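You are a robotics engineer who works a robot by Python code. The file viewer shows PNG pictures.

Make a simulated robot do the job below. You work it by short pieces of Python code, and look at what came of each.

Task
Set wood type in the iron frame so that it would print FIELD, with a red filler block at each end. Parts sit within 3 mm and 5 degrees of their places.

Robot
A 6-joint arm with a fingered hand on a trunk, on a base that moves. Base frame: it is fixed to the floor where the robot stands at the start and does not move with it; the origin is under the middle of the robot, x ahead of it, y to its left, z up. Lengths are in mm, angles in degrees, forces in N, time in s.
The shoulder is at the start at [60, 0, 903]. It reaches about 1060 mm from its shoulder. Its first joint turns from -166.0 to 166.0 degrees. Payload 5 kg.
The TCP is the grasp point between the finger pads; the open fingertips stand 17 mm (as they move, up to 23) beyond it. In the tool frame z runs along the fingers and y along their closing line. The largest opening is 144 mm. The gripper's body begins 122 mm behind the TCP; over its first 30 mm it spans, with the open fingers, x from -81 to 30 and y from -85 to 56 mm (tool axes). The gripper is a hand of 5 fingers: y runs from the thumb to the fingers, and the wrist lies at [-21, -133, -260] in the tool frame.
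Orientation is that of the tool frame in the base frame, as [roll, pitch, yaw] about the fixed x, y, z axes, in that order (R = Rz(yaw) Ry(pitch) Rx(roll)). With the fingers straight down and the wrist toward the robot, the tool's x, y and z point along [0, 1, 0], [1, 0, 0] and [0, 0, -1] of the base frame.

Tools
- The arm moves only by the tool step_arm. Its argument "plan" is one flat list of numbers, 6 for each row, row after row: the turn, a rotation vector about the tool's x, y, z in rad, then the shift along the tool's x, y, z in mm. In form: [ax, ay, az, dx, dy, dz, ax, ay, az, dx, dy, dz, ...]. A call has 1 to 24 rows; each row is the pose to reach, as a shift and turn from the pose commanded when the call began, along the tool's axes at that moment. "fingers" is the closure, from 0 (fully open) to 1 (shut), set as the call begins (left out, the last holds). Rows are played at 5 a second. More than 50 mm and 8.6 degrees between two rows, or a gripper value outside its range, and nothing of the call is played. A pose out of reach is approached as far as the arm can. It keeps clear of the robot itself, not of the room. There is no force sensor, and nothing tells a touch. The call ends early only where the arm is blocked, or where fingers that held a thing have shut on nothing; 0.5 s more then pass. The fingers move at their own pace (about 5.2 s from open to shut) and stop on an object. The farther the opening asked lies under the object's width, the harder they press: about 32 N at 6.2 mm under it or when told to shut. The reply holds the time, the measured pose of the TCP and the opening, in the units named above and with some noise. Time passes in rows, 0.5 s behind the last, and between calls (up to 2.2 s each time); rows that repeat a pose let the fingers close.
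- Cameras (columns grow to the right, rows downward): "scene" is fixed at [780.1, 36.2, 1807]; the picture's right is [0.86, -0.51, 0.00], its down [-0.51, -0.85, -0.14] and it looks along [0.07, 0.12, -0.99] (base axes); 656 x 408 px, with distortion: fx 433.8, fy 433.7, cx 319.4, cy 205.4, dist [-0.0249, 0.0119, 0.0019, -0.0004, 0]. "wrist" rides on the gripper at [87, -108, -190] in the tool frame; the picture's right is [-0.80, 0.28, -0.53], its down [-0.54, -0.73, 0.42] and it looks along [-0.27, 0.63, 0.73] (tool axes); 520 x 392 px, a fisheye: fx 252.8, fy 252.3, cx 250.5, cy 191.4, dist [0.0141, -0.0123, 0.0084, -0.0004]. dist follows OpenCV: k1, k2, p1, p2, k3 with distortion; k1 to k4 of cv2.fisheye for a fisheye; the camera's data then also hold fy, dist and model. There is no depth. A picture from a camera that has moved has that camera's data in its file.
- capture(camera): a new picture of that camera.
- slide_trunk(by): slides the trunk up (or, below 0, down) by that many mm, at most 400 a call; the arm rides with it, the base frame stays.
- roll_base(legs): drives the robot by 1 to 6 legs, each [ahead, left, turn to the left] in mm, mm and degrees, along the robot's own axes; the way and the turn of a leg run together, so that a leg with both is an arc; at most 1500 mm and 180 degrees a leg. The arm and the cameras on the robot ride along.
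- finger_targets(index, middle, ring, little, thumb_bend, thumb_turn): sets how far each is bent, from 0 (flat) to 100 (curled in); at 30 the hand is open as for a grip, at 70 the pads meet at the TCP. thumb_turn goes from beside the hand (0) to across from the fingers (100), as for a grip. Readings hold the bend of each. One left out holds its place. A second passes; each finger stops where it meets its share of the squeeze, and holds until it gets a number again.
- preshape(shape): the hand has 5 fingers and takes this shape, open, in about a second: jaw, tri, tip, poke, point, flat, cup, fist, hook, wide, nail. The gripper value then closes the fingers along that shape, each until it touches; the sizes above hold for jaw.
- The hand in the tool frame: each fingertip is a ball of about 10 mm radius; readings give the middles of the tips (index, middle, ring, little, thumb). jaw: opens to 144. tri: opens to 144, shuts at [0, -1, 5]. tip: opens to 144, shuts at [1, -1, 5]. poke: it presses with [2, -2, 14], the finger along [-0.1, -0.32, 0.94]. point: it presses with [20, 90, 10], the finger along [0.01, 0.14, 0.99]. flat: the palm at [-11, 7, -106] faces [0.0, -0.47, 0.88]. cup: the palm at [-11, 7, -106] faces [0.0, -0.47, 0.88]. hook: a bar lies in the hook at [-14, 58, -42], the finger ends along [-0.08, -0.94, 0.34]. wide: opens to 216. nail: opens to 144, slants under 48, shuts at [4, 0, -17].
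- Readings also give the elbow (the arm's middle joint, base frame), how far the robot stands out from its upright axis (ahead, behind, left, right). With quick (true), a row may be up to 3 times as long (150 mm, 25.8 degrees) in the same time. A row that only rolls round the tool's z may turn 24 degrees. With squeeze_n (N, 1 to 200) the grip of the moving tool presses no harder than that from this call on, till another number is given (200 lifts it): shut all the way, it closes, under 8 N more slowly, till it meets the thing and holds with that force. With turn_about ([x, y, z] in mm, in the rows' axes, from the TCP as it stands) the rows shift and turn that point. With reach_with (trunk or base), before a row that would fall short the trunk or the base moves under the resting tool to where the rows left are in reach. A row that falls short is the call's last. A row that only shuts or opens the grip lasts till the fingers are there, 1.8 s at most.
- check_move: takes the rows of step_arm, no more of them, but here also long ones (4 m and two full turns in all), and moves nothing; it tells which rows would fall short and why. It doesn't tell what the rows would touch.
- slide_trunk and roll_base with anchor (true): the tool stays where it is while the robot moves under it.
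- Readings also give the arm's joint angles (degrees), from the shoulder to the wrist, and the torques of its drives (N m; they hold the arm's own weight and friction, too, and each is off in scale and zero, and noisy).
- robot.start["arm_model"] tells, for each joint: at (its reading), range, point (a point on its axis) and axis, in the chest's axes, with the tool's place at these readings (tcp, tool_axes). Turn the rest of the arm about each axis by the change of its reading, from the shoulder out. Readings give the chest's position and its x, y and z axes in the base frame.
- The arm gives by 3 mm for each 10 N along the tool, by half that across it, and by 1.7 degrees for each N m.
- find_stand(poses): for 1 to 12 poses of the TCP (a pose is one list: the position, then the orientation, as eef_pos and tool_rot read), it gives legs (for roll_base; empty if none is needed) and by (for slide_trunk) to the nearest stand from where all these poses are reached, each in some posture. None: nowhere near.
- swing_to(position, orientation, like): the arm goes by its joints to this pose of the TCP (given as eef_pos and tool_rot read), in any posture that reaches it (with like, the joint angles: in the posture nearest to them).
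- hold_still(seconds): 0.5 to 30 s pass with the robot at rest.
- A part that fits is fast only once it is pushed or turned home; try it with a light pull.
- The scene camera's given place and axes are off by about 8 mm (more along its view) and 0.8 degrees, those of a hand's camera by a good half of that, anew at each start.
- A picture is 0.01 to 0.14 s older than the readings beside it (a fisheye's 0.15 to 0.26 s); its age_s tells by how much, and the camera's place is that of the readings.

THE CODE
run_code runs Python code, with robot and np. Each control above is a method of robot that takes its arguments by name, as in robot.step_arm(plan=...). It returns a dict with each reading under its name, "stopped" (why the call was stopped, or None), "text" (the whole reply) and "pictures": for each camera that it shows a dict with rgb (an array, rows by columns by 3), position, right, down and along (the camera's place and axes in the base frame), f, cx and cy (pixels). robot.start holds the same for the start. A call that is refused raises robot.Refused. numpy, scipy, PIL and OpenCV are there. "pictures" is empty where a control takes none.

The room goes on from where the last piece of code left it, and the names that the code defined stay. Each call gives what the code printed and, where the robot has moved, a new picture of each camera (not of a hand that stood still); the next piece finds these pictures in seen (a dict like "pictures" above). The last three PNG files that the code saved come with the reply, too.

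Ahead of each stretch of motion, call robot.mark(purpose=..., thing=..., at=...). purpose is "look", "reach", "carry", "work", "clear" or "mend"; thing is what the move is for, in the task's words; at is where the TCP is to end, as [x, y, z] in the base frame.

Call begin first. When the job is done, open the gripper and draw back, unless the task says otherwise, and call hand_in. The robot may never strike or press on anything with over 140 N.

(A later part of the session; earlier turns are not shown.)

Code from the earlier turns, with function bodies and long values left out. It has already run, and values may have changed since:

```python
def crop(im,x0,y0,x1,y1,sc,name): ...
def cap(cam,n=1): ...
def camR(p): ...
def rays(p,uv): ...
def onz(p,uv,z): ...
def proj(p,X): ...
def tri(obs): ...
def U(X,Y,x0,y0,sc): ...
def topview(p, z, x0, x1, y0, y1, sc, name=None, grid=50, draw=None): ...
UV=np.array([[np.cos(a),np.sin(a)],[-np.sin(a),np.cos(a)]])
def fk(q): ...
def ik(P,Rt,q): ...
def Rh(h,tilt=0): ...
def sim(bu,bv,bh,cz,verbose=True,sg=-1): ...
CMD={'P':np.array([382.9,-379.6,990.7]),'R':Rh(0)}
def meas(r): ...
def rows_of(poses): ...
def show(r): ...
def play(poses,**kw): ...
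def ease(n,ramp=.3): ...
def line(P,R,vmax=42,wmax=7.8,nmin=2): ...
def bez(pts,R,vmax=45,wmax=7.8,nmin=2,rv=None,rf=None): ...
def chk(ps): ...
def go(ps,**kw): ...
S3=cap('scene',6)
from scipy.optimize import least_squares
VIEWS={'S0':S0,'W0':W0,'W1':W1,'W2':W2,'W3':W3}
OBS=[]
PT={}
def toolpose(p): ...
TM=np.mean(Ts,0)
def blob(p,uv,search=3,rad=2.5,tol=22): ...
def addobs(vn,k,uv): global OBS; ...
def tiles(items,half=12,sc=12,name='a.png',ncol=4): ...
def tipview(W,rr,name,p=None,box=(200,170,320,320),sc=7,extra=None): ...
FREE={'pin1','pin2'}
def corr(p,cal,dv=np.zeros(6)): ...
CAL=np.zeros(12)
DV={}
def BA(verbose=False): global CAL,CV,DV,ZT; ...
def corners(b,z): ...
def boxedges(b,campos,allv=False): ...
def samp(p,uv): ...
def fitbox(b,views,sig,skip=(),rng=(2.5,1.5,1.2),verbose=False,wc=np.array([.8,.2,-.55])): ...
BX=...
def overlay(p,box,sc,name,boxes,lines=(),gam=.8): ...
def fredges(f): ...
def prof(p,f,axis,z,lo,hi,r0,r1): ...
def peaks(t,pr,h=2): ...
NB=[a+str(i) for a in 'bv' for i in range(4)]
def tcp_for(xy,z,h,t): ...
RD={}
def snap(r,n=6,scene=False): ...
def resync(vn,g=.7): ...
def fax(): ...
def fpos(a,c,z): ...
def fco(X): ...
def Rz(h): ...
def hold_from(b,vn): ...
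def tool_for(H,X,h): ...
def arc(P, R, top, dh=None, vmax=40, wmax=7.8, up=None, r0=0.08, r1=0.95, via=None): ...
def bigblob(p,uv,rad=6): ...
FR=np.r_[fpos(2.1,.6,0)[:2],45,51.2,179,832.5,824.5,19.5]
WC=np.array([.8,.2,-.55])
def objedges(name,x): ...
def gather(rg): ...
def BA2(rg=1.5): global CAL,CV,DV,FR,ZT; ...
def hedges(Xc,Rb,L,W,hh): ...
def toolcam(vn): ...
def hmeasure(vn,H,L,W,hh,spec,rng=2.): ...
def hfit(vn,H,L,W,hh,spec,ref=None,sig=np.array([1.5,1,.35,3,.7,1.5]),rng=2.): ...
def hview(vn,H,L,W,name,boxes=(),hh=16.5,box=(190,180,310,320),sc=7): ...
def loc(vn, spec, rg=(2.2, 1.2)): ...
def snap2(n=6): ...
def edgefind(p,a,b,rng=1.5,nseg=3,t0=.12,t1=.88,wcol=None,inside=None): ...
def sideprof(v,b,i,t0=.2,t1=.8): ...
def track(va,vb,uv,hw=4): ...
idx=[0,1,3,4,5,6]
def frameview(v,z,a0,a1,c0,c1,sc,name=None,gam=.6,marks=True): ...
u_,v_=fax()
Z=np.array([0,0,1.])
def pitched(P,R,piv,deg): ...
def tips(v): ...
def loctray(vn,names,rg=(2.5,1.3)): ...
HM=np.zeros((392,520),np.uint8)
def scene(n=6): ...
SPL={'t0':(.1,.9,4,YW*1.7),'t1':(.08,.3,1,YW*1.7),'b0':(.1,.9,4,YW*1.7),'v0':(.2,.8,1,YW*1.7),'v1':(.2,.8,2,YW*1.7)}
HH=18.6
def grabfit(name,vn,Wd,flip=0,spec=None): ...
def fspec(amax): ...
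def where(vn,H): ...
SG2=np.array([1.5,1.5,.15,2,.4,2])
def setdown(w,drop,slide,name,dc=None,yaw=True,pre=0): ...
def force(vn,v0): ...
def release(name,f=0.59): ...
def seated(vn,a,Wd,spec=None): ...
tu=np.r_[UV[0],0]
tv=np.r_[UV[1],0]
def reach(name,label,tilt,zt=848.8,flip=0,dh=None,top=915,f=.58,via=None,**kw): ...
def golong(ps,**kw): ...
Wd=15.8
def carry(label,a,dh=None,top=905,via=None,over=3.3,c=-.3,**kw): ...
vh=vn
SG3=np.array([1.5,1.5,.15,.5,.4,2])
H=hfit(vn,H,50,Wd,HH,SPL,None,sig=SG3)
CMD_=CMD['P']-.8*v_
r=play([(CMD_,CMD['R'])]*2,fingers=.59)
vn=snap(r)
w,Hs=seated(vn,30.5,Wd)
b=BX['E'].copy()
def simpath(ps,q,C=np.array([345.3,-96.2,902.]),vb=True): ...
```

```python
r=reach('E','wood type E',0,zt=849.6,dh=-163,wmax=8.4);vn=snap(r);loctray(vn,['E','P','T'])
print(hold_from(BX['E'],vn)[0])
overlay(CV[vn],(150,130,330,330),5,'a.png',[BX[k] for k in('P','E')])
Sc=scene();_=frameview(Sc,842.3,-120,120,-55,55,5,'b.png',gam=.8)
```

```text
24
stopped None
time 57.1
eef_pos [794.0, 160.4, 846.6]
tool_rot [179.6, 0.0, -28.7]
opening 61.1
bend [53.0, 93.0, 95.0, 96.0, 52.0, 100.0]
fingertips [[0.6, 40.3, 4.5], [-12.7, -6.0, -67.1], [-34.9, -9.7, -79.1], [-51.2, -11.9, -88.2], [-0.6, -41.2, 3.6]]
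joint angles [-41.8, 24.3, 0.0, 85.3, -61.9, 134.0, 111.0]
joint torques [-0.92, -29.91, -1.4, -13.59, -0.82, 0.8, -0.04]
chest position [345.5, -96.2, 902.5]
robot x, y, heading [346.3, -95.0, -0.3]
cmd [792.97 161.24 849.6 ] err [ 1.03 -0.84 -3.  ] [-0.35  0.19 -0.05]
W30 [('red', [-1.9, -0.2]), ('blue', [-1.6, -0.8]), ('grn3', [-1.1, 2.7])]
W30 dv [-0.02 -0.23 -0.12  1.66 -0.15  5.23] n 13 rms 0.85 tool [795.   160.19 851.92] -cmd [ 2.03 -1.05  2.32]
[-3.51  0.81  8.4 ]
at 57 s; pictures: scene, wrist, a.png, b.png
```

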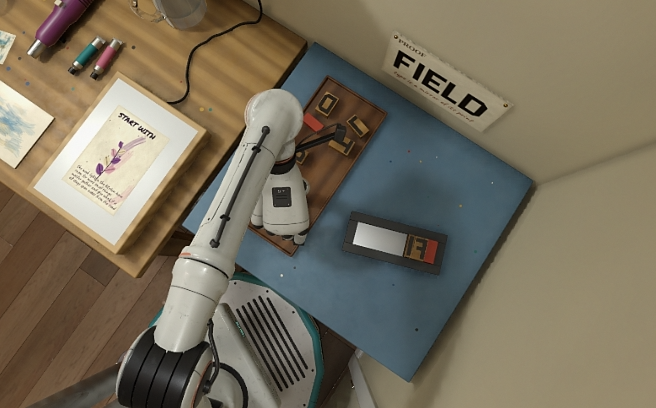

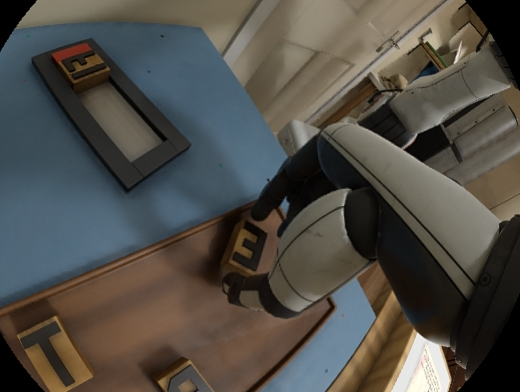

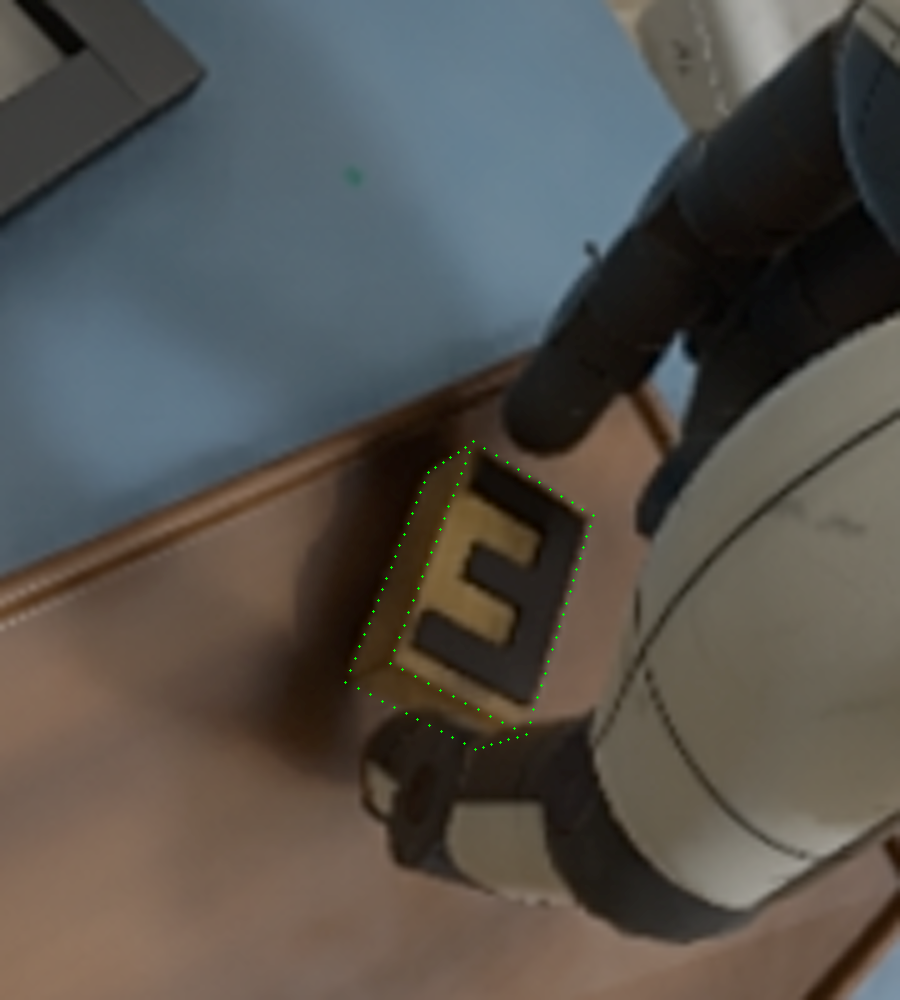

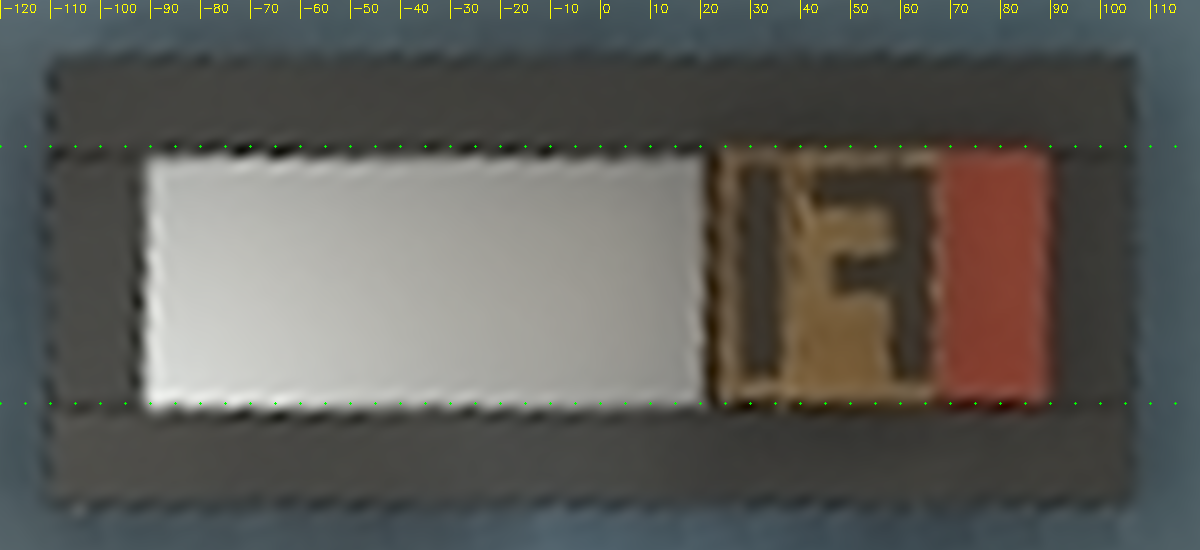

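```python
def locfull(vn,names,spec,d0=None,sp=2.,sr=.3,rgs=(3,1.5,1.2)):
    global OBS
    W=VIEWS[vn];d=np.array(DV.get(vn,np.zeros(6)) if d0 is None else d0,float);E=fredges(FR)
    for g in rgs:
        c=corr(W,CAL,d);ms=[];OBS=[o for o in OBS if o[0]!=vn]
        for k,X in PT.items():
            if k in FREE or k[0]=='c':continue
            uv=proj(c,X)[0]
            if not(0<uv[0]<519 and 0<uv[1]<391) or HM[int(uv[1]),int(uv[0])]:continue
            b=blob(W,uv,4,3)
            if b is not None and np.linalg.norm(b[0]-uv)<g+1.5: addobs(vn,k,b[0])
        ob=[o for o in OBS if o[0]==vn]
        for k,(t0,t1,n) in spec.items():
            for t,uv,nn,gg in edgefind(c,*E[k],g,n,t0,t1):
                if not HM[int(uv[1]),int(uv[0])] and gg>8: ms.append((E[k][0]*(1-t)+E[k][1]*t,uv,nn,.25,k))
        for name in names:
            b=BX[name];Eb=objedges(name,b)
            for i in range(4):
                A,B=Eb['t%d'%i];m_=(A+B)/2;n=m_-[b[0],b[1],b[5]];n/=np.linalg.norm(n);dd=c['position']-m_
                if name[0]!='f' and n@dd/dd[2]<-.35: continue
                for t,uv,nn,gg in edgefind(c,A,B,g,3 if i%2==0 else 2,.18,.82,WC,np.array([b[0],b[1],b[5]])):
                    if gg>6 and not HM[int(uv[1]),int(uv[0])]: ms.append((A*(1-t)+B*t,uv,nn,.6,name+str(i)))
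        def res(x):
            c=corr(W,CAL,x);o=[x/np.array([sr]*3+[sp]*3)]
            if ob:o.append(((proj(c,[PT[q[1]] for q in ob])-[q[2] for q in ob])/np.array([[.6 if q[1]=='grn3' else .25] for q in ob])).ravel())
            if ms:o.append(((proj(c,[m[0] for m in ms])-[m[1] for m in ms])*[m[2] for m in ms]).sum(1)/[m[3] for m in ms])
            return np.concatenate(o)
        R_=least_squares(res,d,loss='soft_l1');d=R_.x
    DV[vn]=d;CV[vn]=corr(W,CAL,d);sd=np.sqrt(np.diag(np.linalg.inv(R_.jac.T@R_.jac)))
    print(vn,[o[1] for o in ob],'dv',d,'sd',sd,'n',len(ms),'rms',np.sqrt(np.mean(R_.fun[6:]**2)).round(2),'tool',CV[vn]['tool'][0],'-cmd',CV[vn]['tool'][0]-CMD['P'])
    return R_.fun,ms
SPE={'it0':(.2,.8,2),'ot1':(.05,.95,5),'it3':(.45,.95,4),'ot2':(.1,.9,2)}
f_,ms=locfull(vn,['E','P','T'],SPE);print(np.round(f_,1),[m[4] for m in ms])
print(hold_from(BX['E'],vn)[0])
overlay(CV[vn],(0,20,330,392),3.5,'a.png',[BX[k] for k in('P','E','T')],[e for k,e in fredges(FR).items() if k[1]=='t'])
```

```text
W30 ['dk2', 'bl', 'red', 'blue', 'grn', 'red3', 'grn3'] dv [-0.27 -0.18 -0.05  2.14  0.21  5.58] sd [0.09 0.1  0.04 0.16 0.16 0.21] n 24 rms 0.55 tool [795.49 160.55 852.27] -cmd [ 2.52 -0.69  2.67]
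[-0.9 -0.6 -0.2  1.1  0.1  2.8  0.9 -0.1  0.6  0.6  0.6  0.1  0.4 -0.9 -0.9 -0.9  0.1 -0.5  0.8  0.4  0.3  0.5 -0.4 -0.2 -0.2  0.2  0.2  0.7  0.5  0.2  0.6
  0.   0.5  0.2 -0.2 -0.5  0.3 -0.1  0.2 -0.1 -0.3 -0.3 -1.1 -1.5] ['it0', 'it0', 'ot1', 'ot1', 'ot1', 'ot1', 'ot1', 'it3', 'it3', 'it3', 'it3', 'ot2', 'ot2', 'E0', 'E0', 'E0', 'P3', 'P3', 'T1', 'T2', 'T2', 'T2', 'T3', 'T3']
[-3.78  1.32  8.75]
at 57 s; pictures: a.png
```

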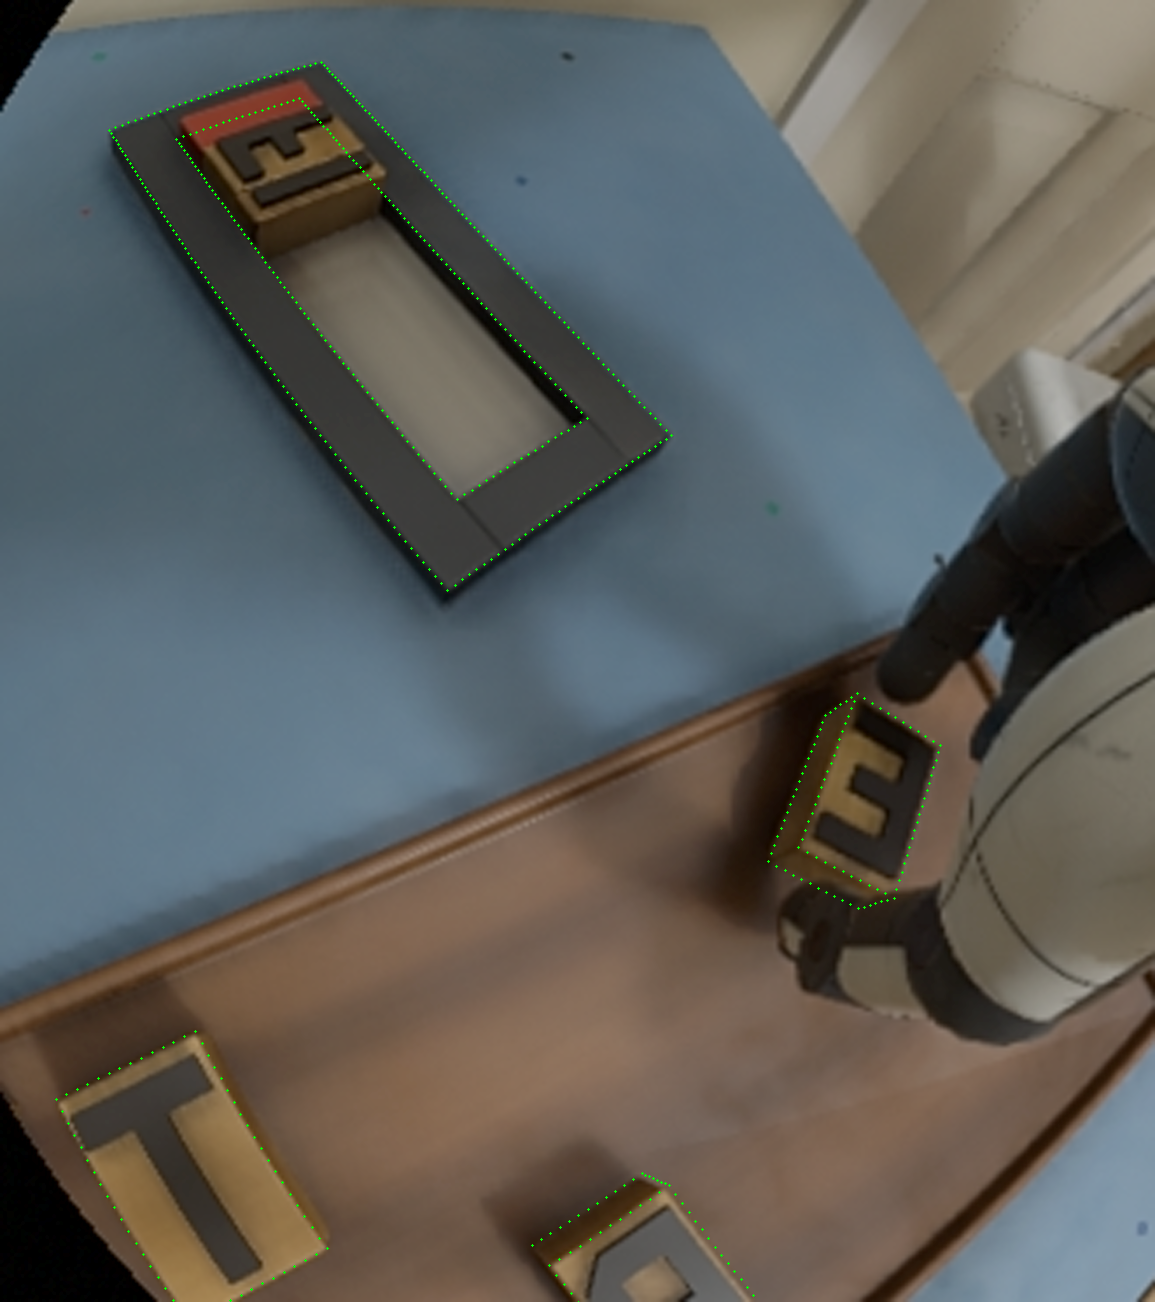

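```python
vn=snap2();f_,ms=locfull(vn,['E','P','T'],SPE,d0=DV['W30']);print(hold_from(BX['E'],vn)[0])
for v in('W4','W7','W18','W20','W24','W27','W30'):
    q=np.array(RD[v]['joint angles']);p,R,_,_=fk(q);A=np.array(RD[v]['chest axes']).T
    print(v,'fk',A@p+RD[v]['chest position'],'read',VIEWS[v]['tp'][0],'vis',CV[v]['tool'][0],'cmd',RD[v]['cmd']['P'])
```

```text
W31 reading [792.68 160.27 846.77] 
W31 ['dk2', 'bl', 'red', 'blue', 'grn', 'red3', 'grn3'] dv [-0.27 -0.22 -0.02  2.8   0.28  5.5 ] sd [0.09 0.1  0.04 0.16 0.16 0.21] n 24 rms 0.55 tool [795.49 160.56 852.27] -cmd [ 2.52 -0.68  2.67]
[-3.77  1.33  8.75]
W4 fk [844.15 203.13 876.23] read [844.11 202.2  876.18] vis [844.25 202.1  876.01] cmd [844.23 202.93 876.45]
W7 fk [1006.06  -52.25  862.39] read [1005.69  -54.76  862.27] vis [1005.36  -54.57  862.34] cmd [1004.12  -52.3   861.49]
W18 fk [742.56 237.36 848.37] read [743.54 237.48 849.09] vis [743.55 235.96 848.85] cmd [744.76 235.95 848.64]
W20 fk [981.16 -28.37 858.95] read [980.5  -28.22 859.01] vis [981.39 -29.2  859.72] cmd [981.21 -30.19 859.34]
W24 fk [817.72 282.15 848.21] read [817.4  281.55 847.38] vis [816.75 280.63 847.55] cmd [817.58 280.37 849.7 ]
W27 fk [969.83 -18.23 860.33] read [969.34 -19.62 860.95] vis [969.51 -19.13 861.88] cmd [969.31 -19.49 861.02]
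W30 fk [793.97 160.7  847.92] read [793.34 160.34 846.69] vis [795.49 160.55 852.27] cmd [792.97 161.24 849.6 ]
at 57 s; pictures: none, as the robot has not moved
```

```python
P=CMD['P']-2.4*Z-1.8*CMD['R'][:,0]+.6*CMD['R'][:,1];R=CMD['R']
robot.mark(purpose='reach',thing='wood type E',at=list(P))
r=play([(P,R)]*2,fingers=1.0,squeeze_n=10);vn=snap(r);f_,ms=locfull(vn,['P','T'],SPE,d0=DV['W30'])
Wd=30;Hp=hold_from(BX['E'],vn);print(Hp[0]);H=hfit(vn,Hp,50,Wd,HH,SPL,None,sig=SG3,rng=2.5);print(H[0]);hview(vn,H,50,Wd,'a.png',hh=HH)
```

```text
stopped None
time 58.0
eef_pos [791.3, 160.7, 844.6]
tool_rot [179.6, 0.1, -28.6]
opening 49.8
bend [56.0, 93.0, 95.0, 96.0, 56.0, 100.0]
fingertips [[-0.3, 33.8, 6.5], [-12.7, -6.0, -67.1], [-34.9, -9.7, -79.1], [-51.2, -11.9, -88.2], [0.4, -35.4, 4.0]]
joint angles [-42.0, 24.2, 0.0, 85.6, -61.4, 133.4, 111.5]
joint torques [-1.44, -29.48, -1.42, -13.79, -0.85, 1.0, -0.08]
chest position [345.4, -96.2, 902.5]
robot x, y, heading [346.3, -95.0, -0.3]
cmd [791.1  161.57 847.2 ] err [ 0.2  -0.87 -2.6 ] [-0.3   0.28  0.05]
W32 [('dk2', [1.1, 0.9]), ('bl', [1.7, 0.8]), ('red', [0.6, -0.6]), ('blue', [0.8, -0.8]), ('grn', [2.2, 1.0]), ('red3', [2.3, 0.8]), ('grn3', [1.2, 0.2])]
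W32 ['dk2', 'bl', 'red', 'blue', 'grn', 'red3', 'grn3'] dv [-0.04 -0.09  0.08  2.43  0.49  0.8 ] sd [0.08 0.09 0.04 0.15 0.16 0.2 ] n 22 rms 0.72 tool [793.42 161.35 846.32] -cmd [ 2.31 -0.22 -0.88]
[-1.54  1.09  2.81]
W32 shift(len,left,up)/rot [ 0.05  0.27 -0.    1.09  0.08  0.15] res [-0.1  0.5  1.8 -0.1 -0.3 -0.4 -0.3 -0.4  0.3  1.  -0.4]
[-1.37  1.15  2.81]
at 58 s; pictures: scene, wrist, a.png
```

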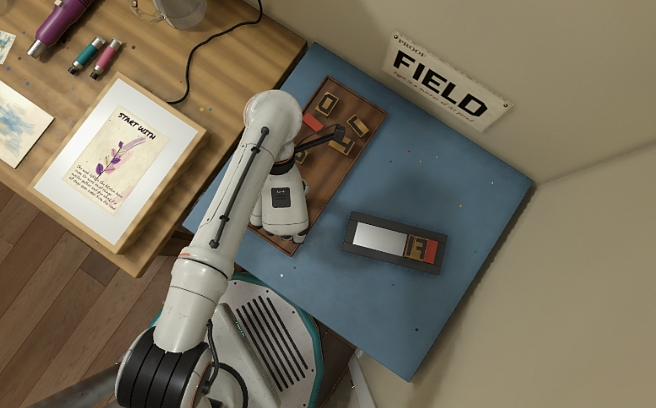

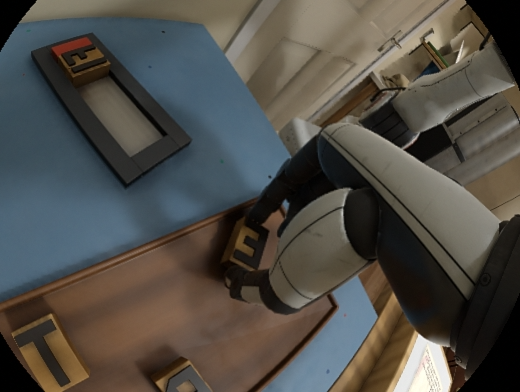

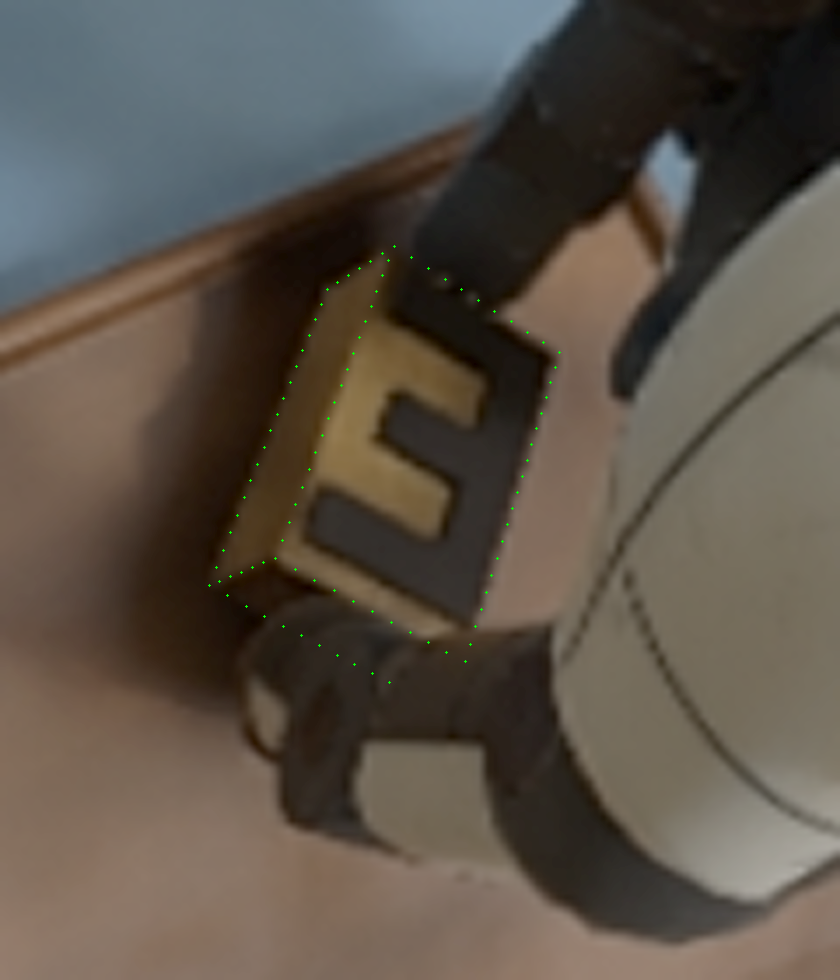

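```python
r=play([(CMD['P'],CMD['R'])],fingers=1.0);vn=snap(r);f_,ms=locfull(vn,['P','T'],SPE,d0=DV['W32'])
Hp=hold_from(BX['E'],vn);H=hfit(vn,Hp,50,Wd,HH,SPL,None,sig=np.array([1.5,1.5,.1,.2,.2,2]),rng=2.5);print(H[0]);H_E=H
if r['opening']<48:
    r=carry('wood type E',5.5,dh=163,wmax=8.45,over=4.5);vn=snap(r);vh=vn;loc(vn,fspec(-18))
    H=hfit(vn,H,50,Wd,HH,SPL,None,sig=SG3,rng=2.5);w=where(vn,H);hview(vn,H,50,Wd,'a.png',hh=HH)
```

```text
stopped None
time 58.7
eef_pos [791.4, 160.8, 844.6]
tool_rot [179.6, 0.1, -28.6]
opening 48.9
bend [57.0, 97.0, 99.0, 100.0, 56.0, 100.0]
fingertips [[0.0, 33.3, 4.8], [-11.6, -6.5, -76.3], [-35.0, -10.0, -87.1], [-50.9, -10.0, -94.6], [-0.5, -33.8, 4.0]]
joint angles [-42.0, 24.2, 0.0, 85.6, -61.4, 133.4, 111.5]
joint torques [-1.45, -29.17, -1.48, -13.62, -0.89, 0.85, -0.02]
chest position [345.4, -96.2, 902.5]
robot x, y, heading [346.3, -95.0, -0.3]
cmd [791.1  161.57 847.2 ] err [ 0.3  -0.77 -2.6 ] [-0.3   0.28  0.05]
W33 [('dk2', [1.1, 0.8]), ('bl', [1.5, 0.7]), ('red', [0.5, -0.6]), ('blue', [0.6, -0.8]), ('grn', [2.1, 0.9]), ('red3', [2.3, 0.6]), ('grn3', [1.1, 0.2])]
W33 ['dk2', 'bl', 'red', 'blue', 'grn', 'red3', 'grn3'] dv [-0.02 -0.06  0.08  2.34  0.58  0.88] sd [0.08 0.09 0.04 0.16 0.17 0.2 ] n 20 rms 0.58 tool [793.41 161.51 846.41] -cmd [ 2.3  -0.06 -0.79]
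W33 shift(len,left,up)/rot [0.05 0.44 0.   0.39 0.04 0.68] res [ 0.9  1.6  2.   0.3 -1.1 -1.3 -2.1 -1.2  0.8  0.1 -0.1]
[-1.05  1.29  2.9 ]
at 59 s; pictures: scene, wrist
```

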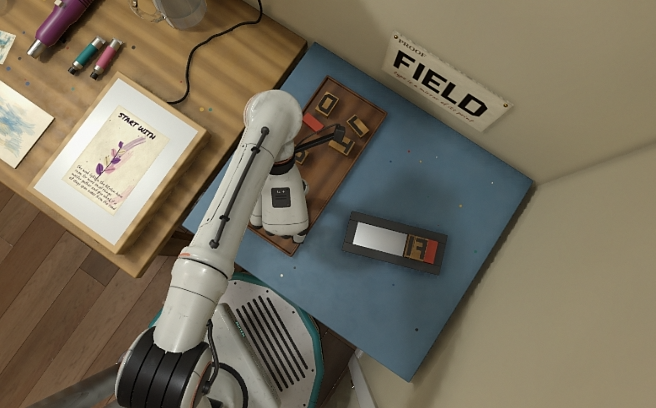

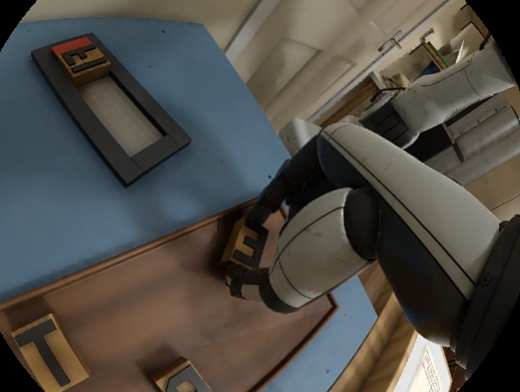

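```python
r=carry('wood type E',5.3,dh=163,wmax=8.45,over=4.5);vn=snap(r);vh=vn;loc(vn,fspec(-18))
H=hfit(vn,H,50,Wd,HH,SPL,None,sig=SG3,rng=2.5);w=where(vn,H);hview(vn,H,50,Wd,'a.png',hh=HH)
```

```text
23
stopped None
time 64.1
eef_pos [953.0, -3.1, 857.9]
tool_rot [179.7, 0.6, 134.4]
opening 48.7
bend [57.0, 100.0, 100.0, 100.0, 56.0, 100.0]
fingertips [[0.1, 32.3, 5.8], [-12.5, -2.8, -82.5], [-35.9, -5.7, -93.3], [-52.9, -8.1, -99.6], [-0.5, -33.8, 4.0]]
joint angles [1.4, 5.8, 0.0, 108.3, 24.5, 51.8, -82.7]
joint torques [-1.61, -25.42, -1.41, -16.72, 1.6, -0.48, 0.01]
chest position [346.0, -97.5, 903.5]
robot x, y, heading [346.3, -95.0, -0.3]
cmd [952.91  -4.24 858.59] err [ 0.09  1.14 -0.69] [-0.21 -0.08  0.09]
W34 [('bl', [-0.9, -0.8]), ('red2', [-1.0, -0.5]), ('yel2', [-0.8, -0.6]), ('bl2', [-0.8, -0.4]), ('grn', [-0.7, -0.4]), ('grn3', [-0.2, -0.8])]
W34 dv [-0.03 -0.02 -0.07  0.28 -0.92  0.65] n 32 rms 0.67 tool [953.43  -3.66 858.89]
W34 shift(len,left,up)/rot [-0.66  0.15 -0.01 -0.38  0.27 -0.3 ] res [-0.4 -0.2 -0.5 -0.1  1.4  0.7 -0.1 -0.7 -0.   1.  -0.2 -0.7]
top along/across [ 5.09 -0.16] foot [ 5.28 -0.27] foot over rail 4.79 roll,pitch,yaw [-0.61  0.31 -0.27] tool-cmd (far,left,up) [0.77 0.04 0.3 ]
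W34 index20/thumb20 over rail [6.48, 6.09]
at 64 s; pictures: scene, wrist, a.png
```

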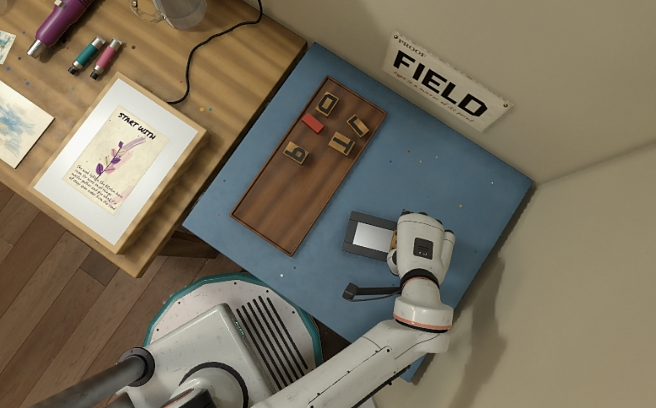

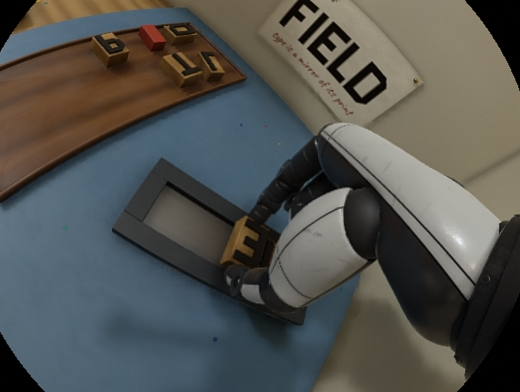

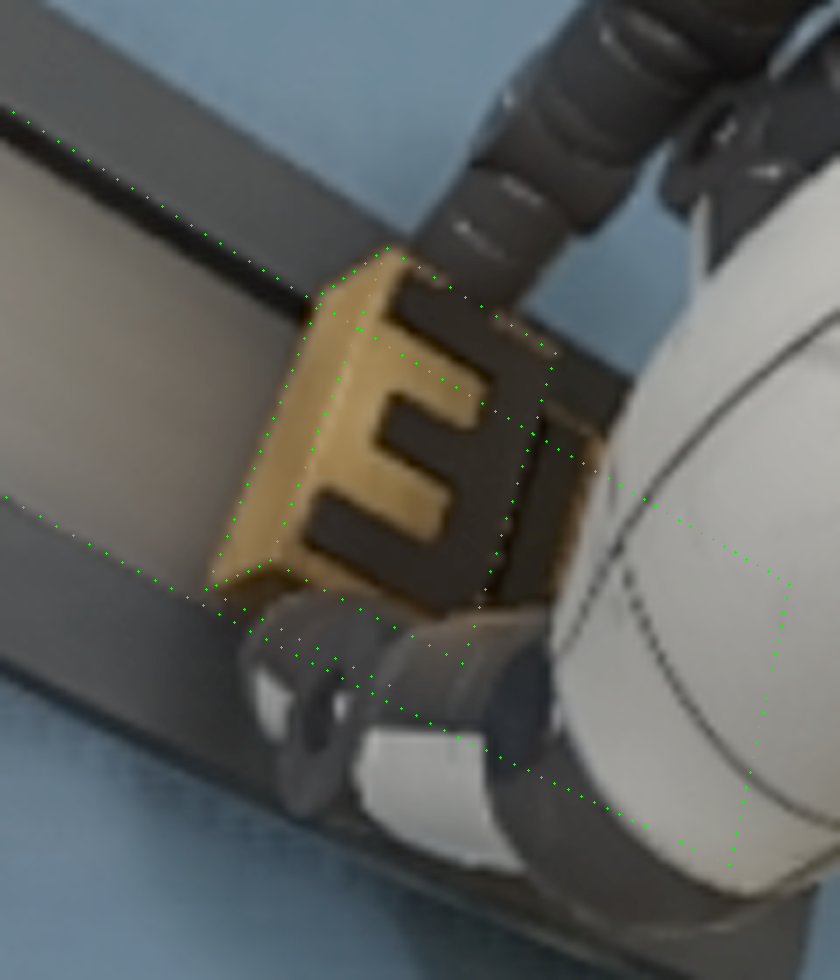

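```python
P0=CMD['P']+.0*u_;R=Rz(.27)@CMD['R']
ps=[(P0-2*Z,R),(P0-4.2*Z+.5*v_,R),(P0-5.2*Z+2*v_,R),(P0-5.4*Z+4*v_,R),(P0-6.1*Z+4.1*v_,R)]
robot.mark(purpose='carry',thing='wood type E',at=list(ps[-1][0]))
r=go(ps);vn=snap(r);loc(vn,fspec(-18));force(vn,vh)
H=hfit(vn,H,50,Wd,HH,SPL,None,sig=SG3);w=where(vn,H)
_=frameview(vn,FR[5],-30,70,-45,50,10,'a.png',gam=.6)
```

```text
stopped None
time 65.3
eef_pos [956.5, -6.0, 851.1]
tool_rot [179.6, 0.5, 134.5]
opening 45.6
bend [57.0, 100.0, 100.0, 100.0, 57.0, 100.0]
fingertips [[-0.3, 32.8, 5.9], [-12.5, -2.8, -82.5], [-35.9, -5.7, -93.3], [-52.9, -8.1, -99.6], [1.4, -33.8, 4.0]]
joint angles [1.8, 6.6, 0.0, 108.3, 25.3, 51.3, -83.7]
joint torques [-0.4, -24.81, -1.32, -16.23, 1.45, -1.07, -0.08]
chest position [345.9, -97.5, 903.5]
robot x, y, heading [346.3, -95.0, -0.3]
cmd [955.8   -7.15 852.49] err [ 0.7   1.15 -1.39] [-0.07 -0.08 -0.08]
W35 [('bl', [0.4, -0.2]), ('red2', [-0.2, 0.3]), ('yel2', [-0.2, 0.1]), ('bl2', [-0.2, 0.2]), ('grn', [-0.4, -0.1]), ('grn3', [1.3, 0.6])]
W35 dv [-0.05 -0.02 -0.1  -0.85  0.21  1.07] n 32 rms 0.83 tool [956.14  -5.93 852.48]
F far,left,up [0.98 1.77 1.27]
W35 shift(len,left,up)/rot [-0.17  0.45 -0.01  0.3   0.33 -0.72] res [-0.3  0.5  0.3 -0.1  1.2 -0.4 -0.1 -1.3 -0.2  1.7  0.2 -1. ]
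top along/across [8.18 0.03] foot [ 8.27 -0.17] foot over rail -1.63 roll,pitch,yaw [-0.27  0.62 -0.92] tool-cmd (far,left,up) [ 1.1   0.62 -0.01]
W35 index20/thumb20 over rail [0.08, -0.34]
at 65 s; pictures: scene, wrist, a.png
```

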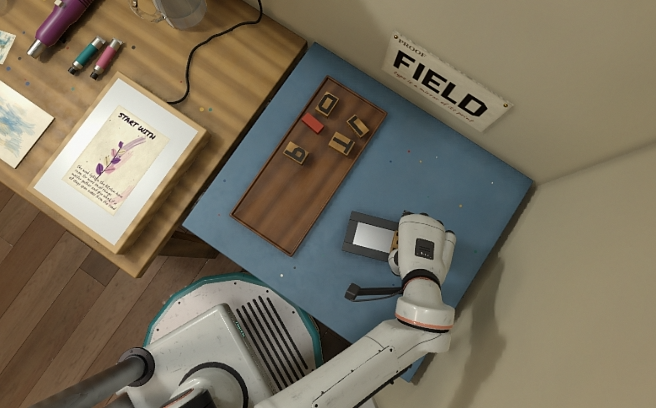

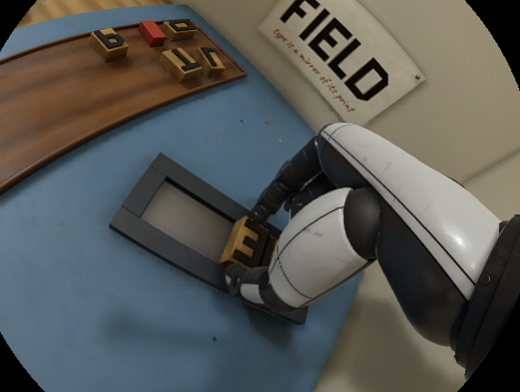

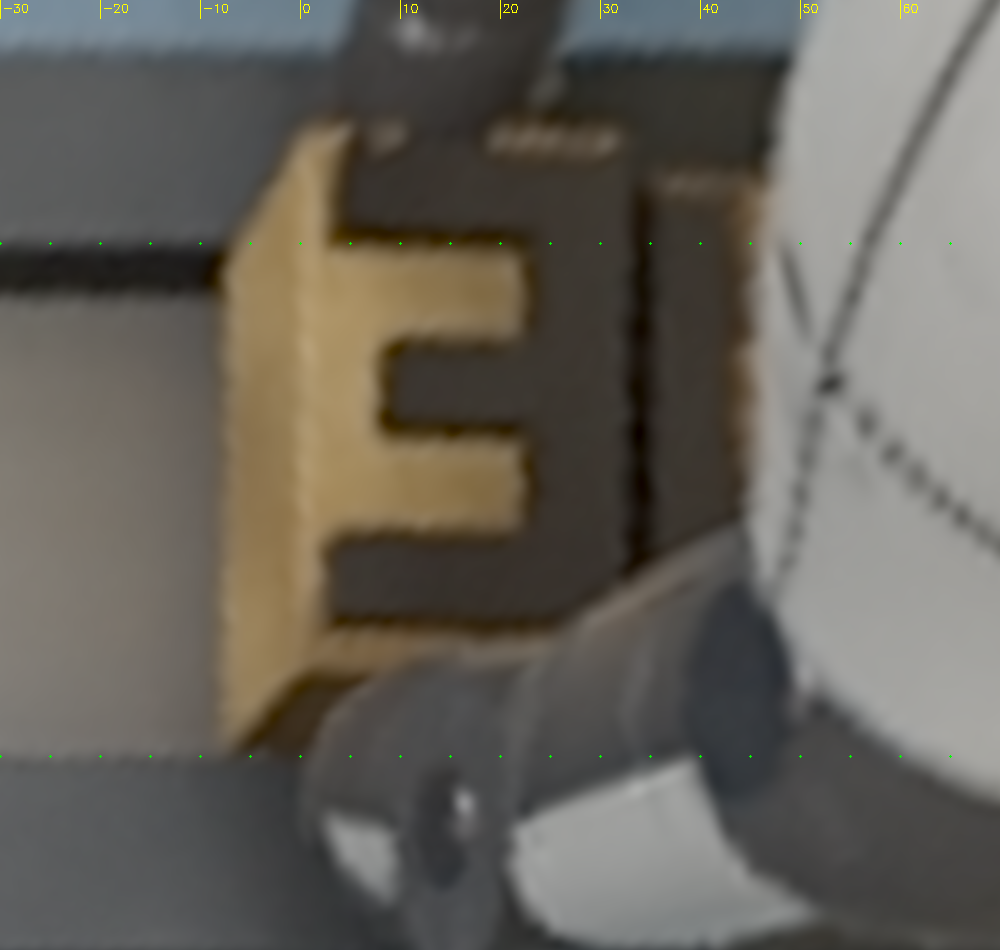

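```python
r=release('wood type E');vn=snap(r);loc(vn,fspec(-20))
w,Hs=seated(vn,8.3,Wd);hview(vn,Hs,50,Wd,'a.png',hh=HH)
for k in('L','f2','D'):
    print(k,fitbox(BX[k],[CV[v] for v in('S0','W7','W27','W34','W35')[:5 if k=='L' else 1]]+([CV['W34'],CV['W35']] if k!='L' else []),np.array([9,9,9,.3,9,.3,5.]),skip=NB,rng=(1.5,1.2)))
for tilt in(15,20):
    P,R=tcp_for(BX['L'][:2],839,BX['L'][2],tilt);ps=arc(P,R,915,vmax=46,wmax=8.2);print(tilt,len(ps),chk(ps));simpath(ps[::-2][::-1],r['joint angles'])
crop(S3['rgb'],150,115,345,240,5,'b.png')
print(proj(corr(S3,CAL),CV['W3']['position']))
```

```text
stopped None
time 67.0
eef_pos [956.7, -6.2, 850.7]
tool_rot [179.5, 0.7, 134.4]
opening 61.0
bend [52.0, 93.0, 95.0, 96.0, 53.0, 100.0]
fingertips [[0.0, 41.7, 6.5], [-12.2, -5.1, -67.0], [-34.5, -9.5, -79.3], [-52.1, -10.4, -87.8], [-0.2, -41.7, 4.7]]
joint angles [1.8, 6.6, 0.0, 108.4, 25.4, 51.2, -83.7]
joint torques [-1.48, -24.55, -1.35, -16.51, 1.43, -0.44, -0.04]
chest position [346.0, -97.5, 903.5]
robot x, y, heading [346.3, -95.0, -0.3]
cmd [955.8   -7.15 852.49] err [ 0.9   0.95 -1.79] [-0.14 -0.29 -0.18]
W36 [('bl', [0.3, -0.4]), ('red2', [-0.3, 0.3]), ('yel2', [-0.4, 0.2]), ('bl2', [-0.1, 0.2]), ('grn3', [1.2, 0.4])]
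W36 dv [-0.01 -0.01 -0.1  -0.84 -0.06  1.08] n 32 rms 0.81 tool [956.34  -6.4  852.11]
W36 shift(len,left,up)/rot [-0.08 -0.26 -0.   -0.07  0.01  0.18] res [ 0.  -0.1 -0.8 -0.3  1.6  0.2  0.3 -0.7  0.4 -0.7 -0.4]
top along/across [ 8.55 -0.08] foot [ 8.57 -0.08] foot over rail -8.77 roll,pitch,yaw [-0.07  0.01  0.18] tool-cmd (far,left,up) [ 0.91  0.15 -0.38]
W36 index20/thumb20 over rail [-0.23, -0.76]
L (array([1016.29,  267.61,  -79.48,   50.39,   26.91,  843.68,  824.9 ]), np.float64(0.509947901137404))
f2 (array([932.62, 326.49, 107.66,  49.92,  22.24, 843.01, 824.9 ]), np.float64(0.5323456490590426))
D (array([983.5 , 348.46,  26.78,  50.37,  35.51, 843.08, 824.9 ]), np.float64(0.5573875195666798))
15 20 every row is in reach
[[   1    5  105   21   55  -81    0  746 -469  733 -359 1072  885]
 [  -6    3  105   13   47  -52    0  760 -414  774 -301 1095  904]
 [ -13    2  105   -3   41  -17    0  772 -359  816 -252 1102  909]
 [ -20    4  104  -25   43   20    0  790 -303  863 -210 1106  911]
 [ -27    7   99  -43   52   48    0  815 -245  911 -174 1109  911]
 [ -33   13   93  -55   65   67    0  846 -189  960 -146 1110  910]
 [ -38   21   83  -62   80   79    0  884 -135 1007 -123 1110  908]
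 [ -41   31   69  -69   97   87    0  929  -84 1051 -107 1106  902]
 [ -44   44   51  -77  116   90    0  978  -38 1092  -92 1085  880]
 [ -44   46   53  -75  113   94    0  983  -34 1096  -90 1054  849]]
20 20 every row is in reach
[[   1    5  105   21   55  -81    0  746 -469  733 -359 1073  885]
 [  -5    3  105   13   48  -52    0  760 -416  774 -303 1096  905]
 [ -12    2  105   -1   41  -18    0  771 -364  816 -256 1103  909]
 [ -19    3  104  -22   41   18    0  787 -310  860 -215 1108  911]
 [ -26    6  101  -40   48   49    0  807 -253  905 -181 1112  911]
 [ -32   11   96  -53   60   70    0  834 -196  950 -151 1113  910]
 [ -38   18   87  -62   75   85    0  868 -139  993 -127 1112  908]
 [ -42   28   75  -69   91   94    0  909  -84 1035 -107 1108  902]
 [ -45   40   59  -75  108  100    0  957  -33 1074  -88 1087  880]
 [ -45   42   60  -74  106  104    0  962  -29 1078  -85 1056  849]]
[[193.41 141.95]]
at 67 s; pictures: scene, wrist, a.png, b.png
```

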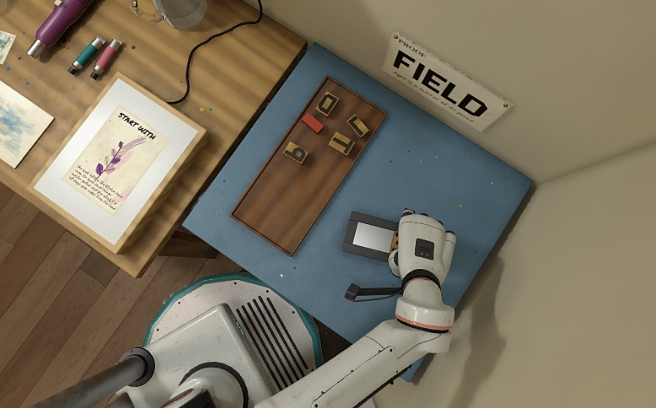

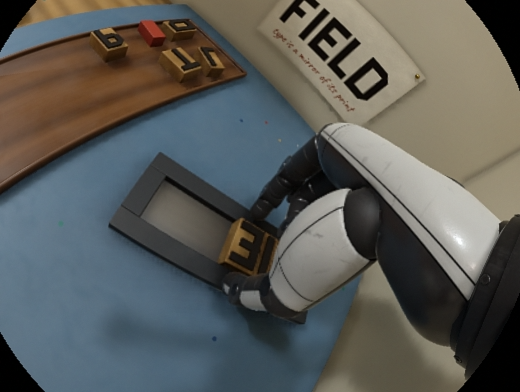

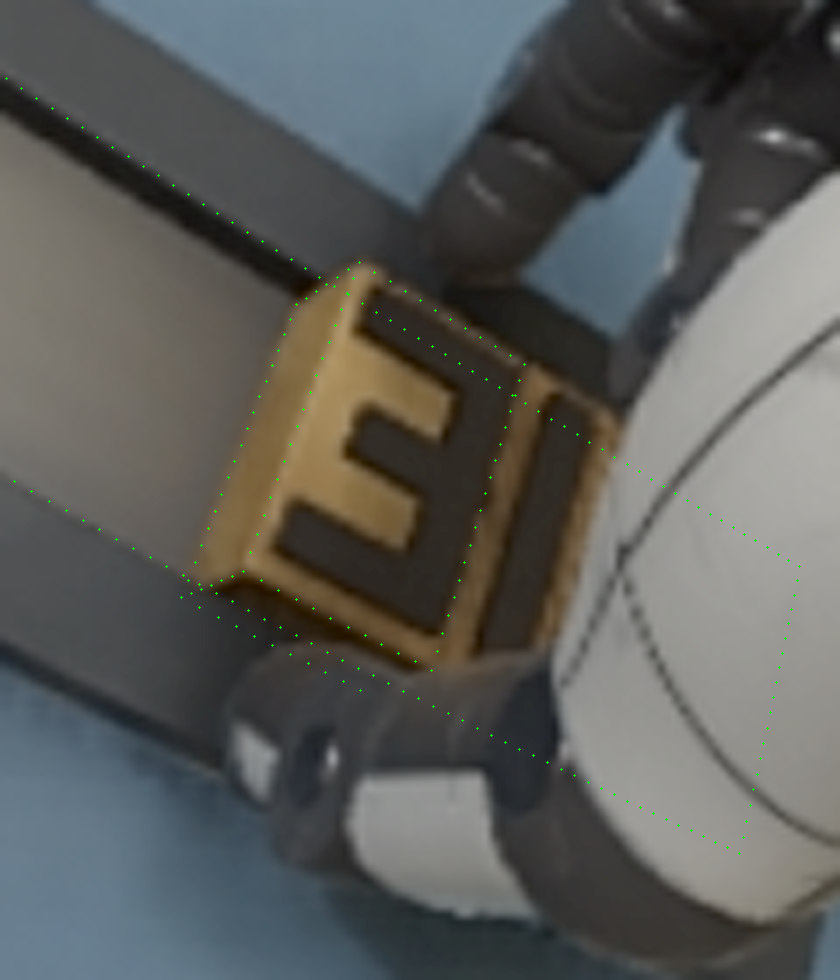

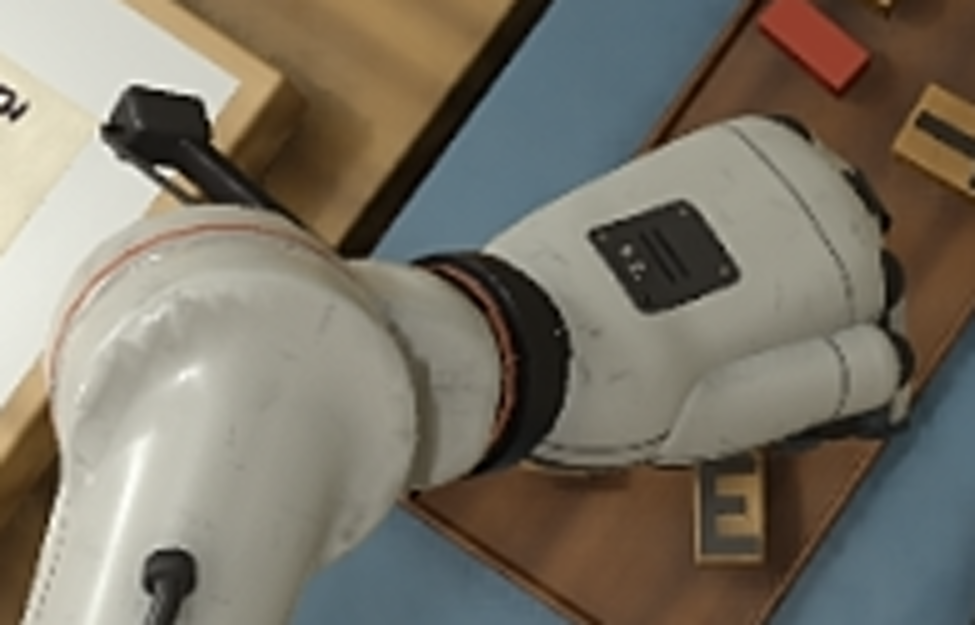

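```python
def onwall(v,uv,u=1160):
    d=rays(CV[v],[uv])[0];o=CV[v]['position'];X=o+d*(u-o@tu)/(d@tu);return np.round([X@tu,X@tv,X[2]])
for uv in((466,130),(500,50),(519,70),(450,20)): print(uv,onwall('W24',uv))
print('plug',onwall('W18',(355,17)))
crop(VIEWS['W24']['rgb'],300,0,520,392,3,'a.png')
```

```text
(466, 130) [1160.  222. 1090.]
(500, 50) [1160.  420. 1303.]
(519, 70) [1160.  320. 1296.]
(450, 20) [1160.  702. 1278.]
plug [1160.  168.  999.]
at 67 s; pictures: a.png
```

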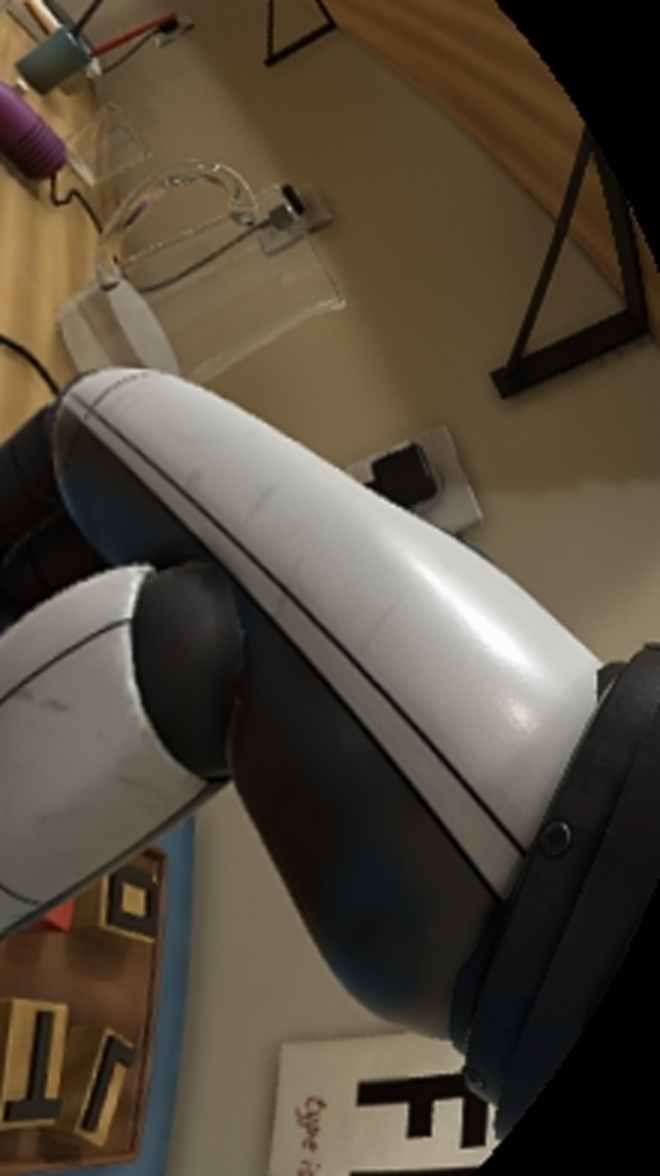

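```python
BX['L'][2]=-79.9
r=reach('L','wood type L',12,zt=851.0,wmax=8.2,f=.59);vn=snap(r)
f_,ms=locfull(vn,['L','T'],SPE,d0=np.zeros(6),rgs=(4,3,1.5,1.2))
print(hold_from(BX['L'],vn)[0])
overlay(CV[vn],(150,130,330,330),5,'a.png',[BX[k] for k in('L','T')])
Sc=scene();_=frameview(Sc,842.3,-120,120,-55,55,5,'b.png',gam=.8)
```

```text
20
stopped stopped in row 2: the held thing left the tool; the commanded pose is now the measured one
time 67.8
eef_pos [956.0, -1.5, 880.4]
tool_rot [179.7, 0.6, 134.3]
opening 59.1
bend [53.0, 93.0, 95.0, 96.0, 55.0, 100.0]
fingertips [[0.0, 40.6, 4.5], [-12.2, -5.1, -67.0], [-34.5, -9.5, -79.3], [-52.1, -10.4, -87.8], [-0.2, -41.7, 4.7]]
joint angles [1.2, 5.2, 0.0, 105.7, 21.5, 54.7, -80.5]
joint torques [-1.04, -24.41, -1.46, -17.14, 1.69, -0.45, -0.07]
chest position [345.9, -97.5, 903.4]
robot x, y, heading [346.3, -95.0, -0.3]
cmd [1015.38  268.22  851.  ] err [ -59.38 -269.72   29.4 ] [-14.81   4.37 123.58]
time: 67.8
eef_pos: [956.0, -1.5, 880.4]
tool_rot: [179.7, 0.6, 134.3]
opening: 59.1
shape: tip
bend: [53.0, 93.0, 95.0, 96.0, 55.0, 100.0]
fingertips: [[0.0, 40.6, 4.5], [-12.2, -5.1, -67.0], [-34.5, -9.5, -79.3], [-52.1, -10.4, -87.8], [-0.2, -41.7, 4.7]]
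joint angles: [1.2, 5.2, 0.0, 105.7, 21.5, 54.7, -80.5]
joint torques: [-1.04, -24.41, -1.46, -17.14, 1.69, -0.45, -0.07]
elbow: [473.8, -100.6, 1250.6]
joints allow a turn about the tool's z of: [30.0, -80.0]
trunk travel left (down, up): [-312.0, 278.0]
robot x, y, heading: [346.3, -95.0, -0.3]
stands out: [696.0, 319.0, 319.0, 319.0]
chest position: [345.9, -97.5, 903.4]
chest axes: [[1.0, -0.0051, -0.0008], [0.0051, 1.0, -0.0005], [0.0008, 0.0005, 1.0]]
stopped in row 2: the held thing left the tool; the commanded pose is now the measured one
W37 [('bl', [1.6, -1.1]), ('red2', [1.3, -2.8])]
W37 ['bl', 'red2', 'yel2', 'bl2'] dv [-1.07  0.69 -0.35  0.85  0.16 -1.77] sd [0.26 0.27 0.09 0.29 0.25 1.28] n 17 rms 2.13 tool [957.48  -1.2  879.11] -cmd [ -57.9  -269.42   28.11]
[152.76 229.72  29.48]
at 68 s; pictures: scene, wrist, a.png, b.png
```

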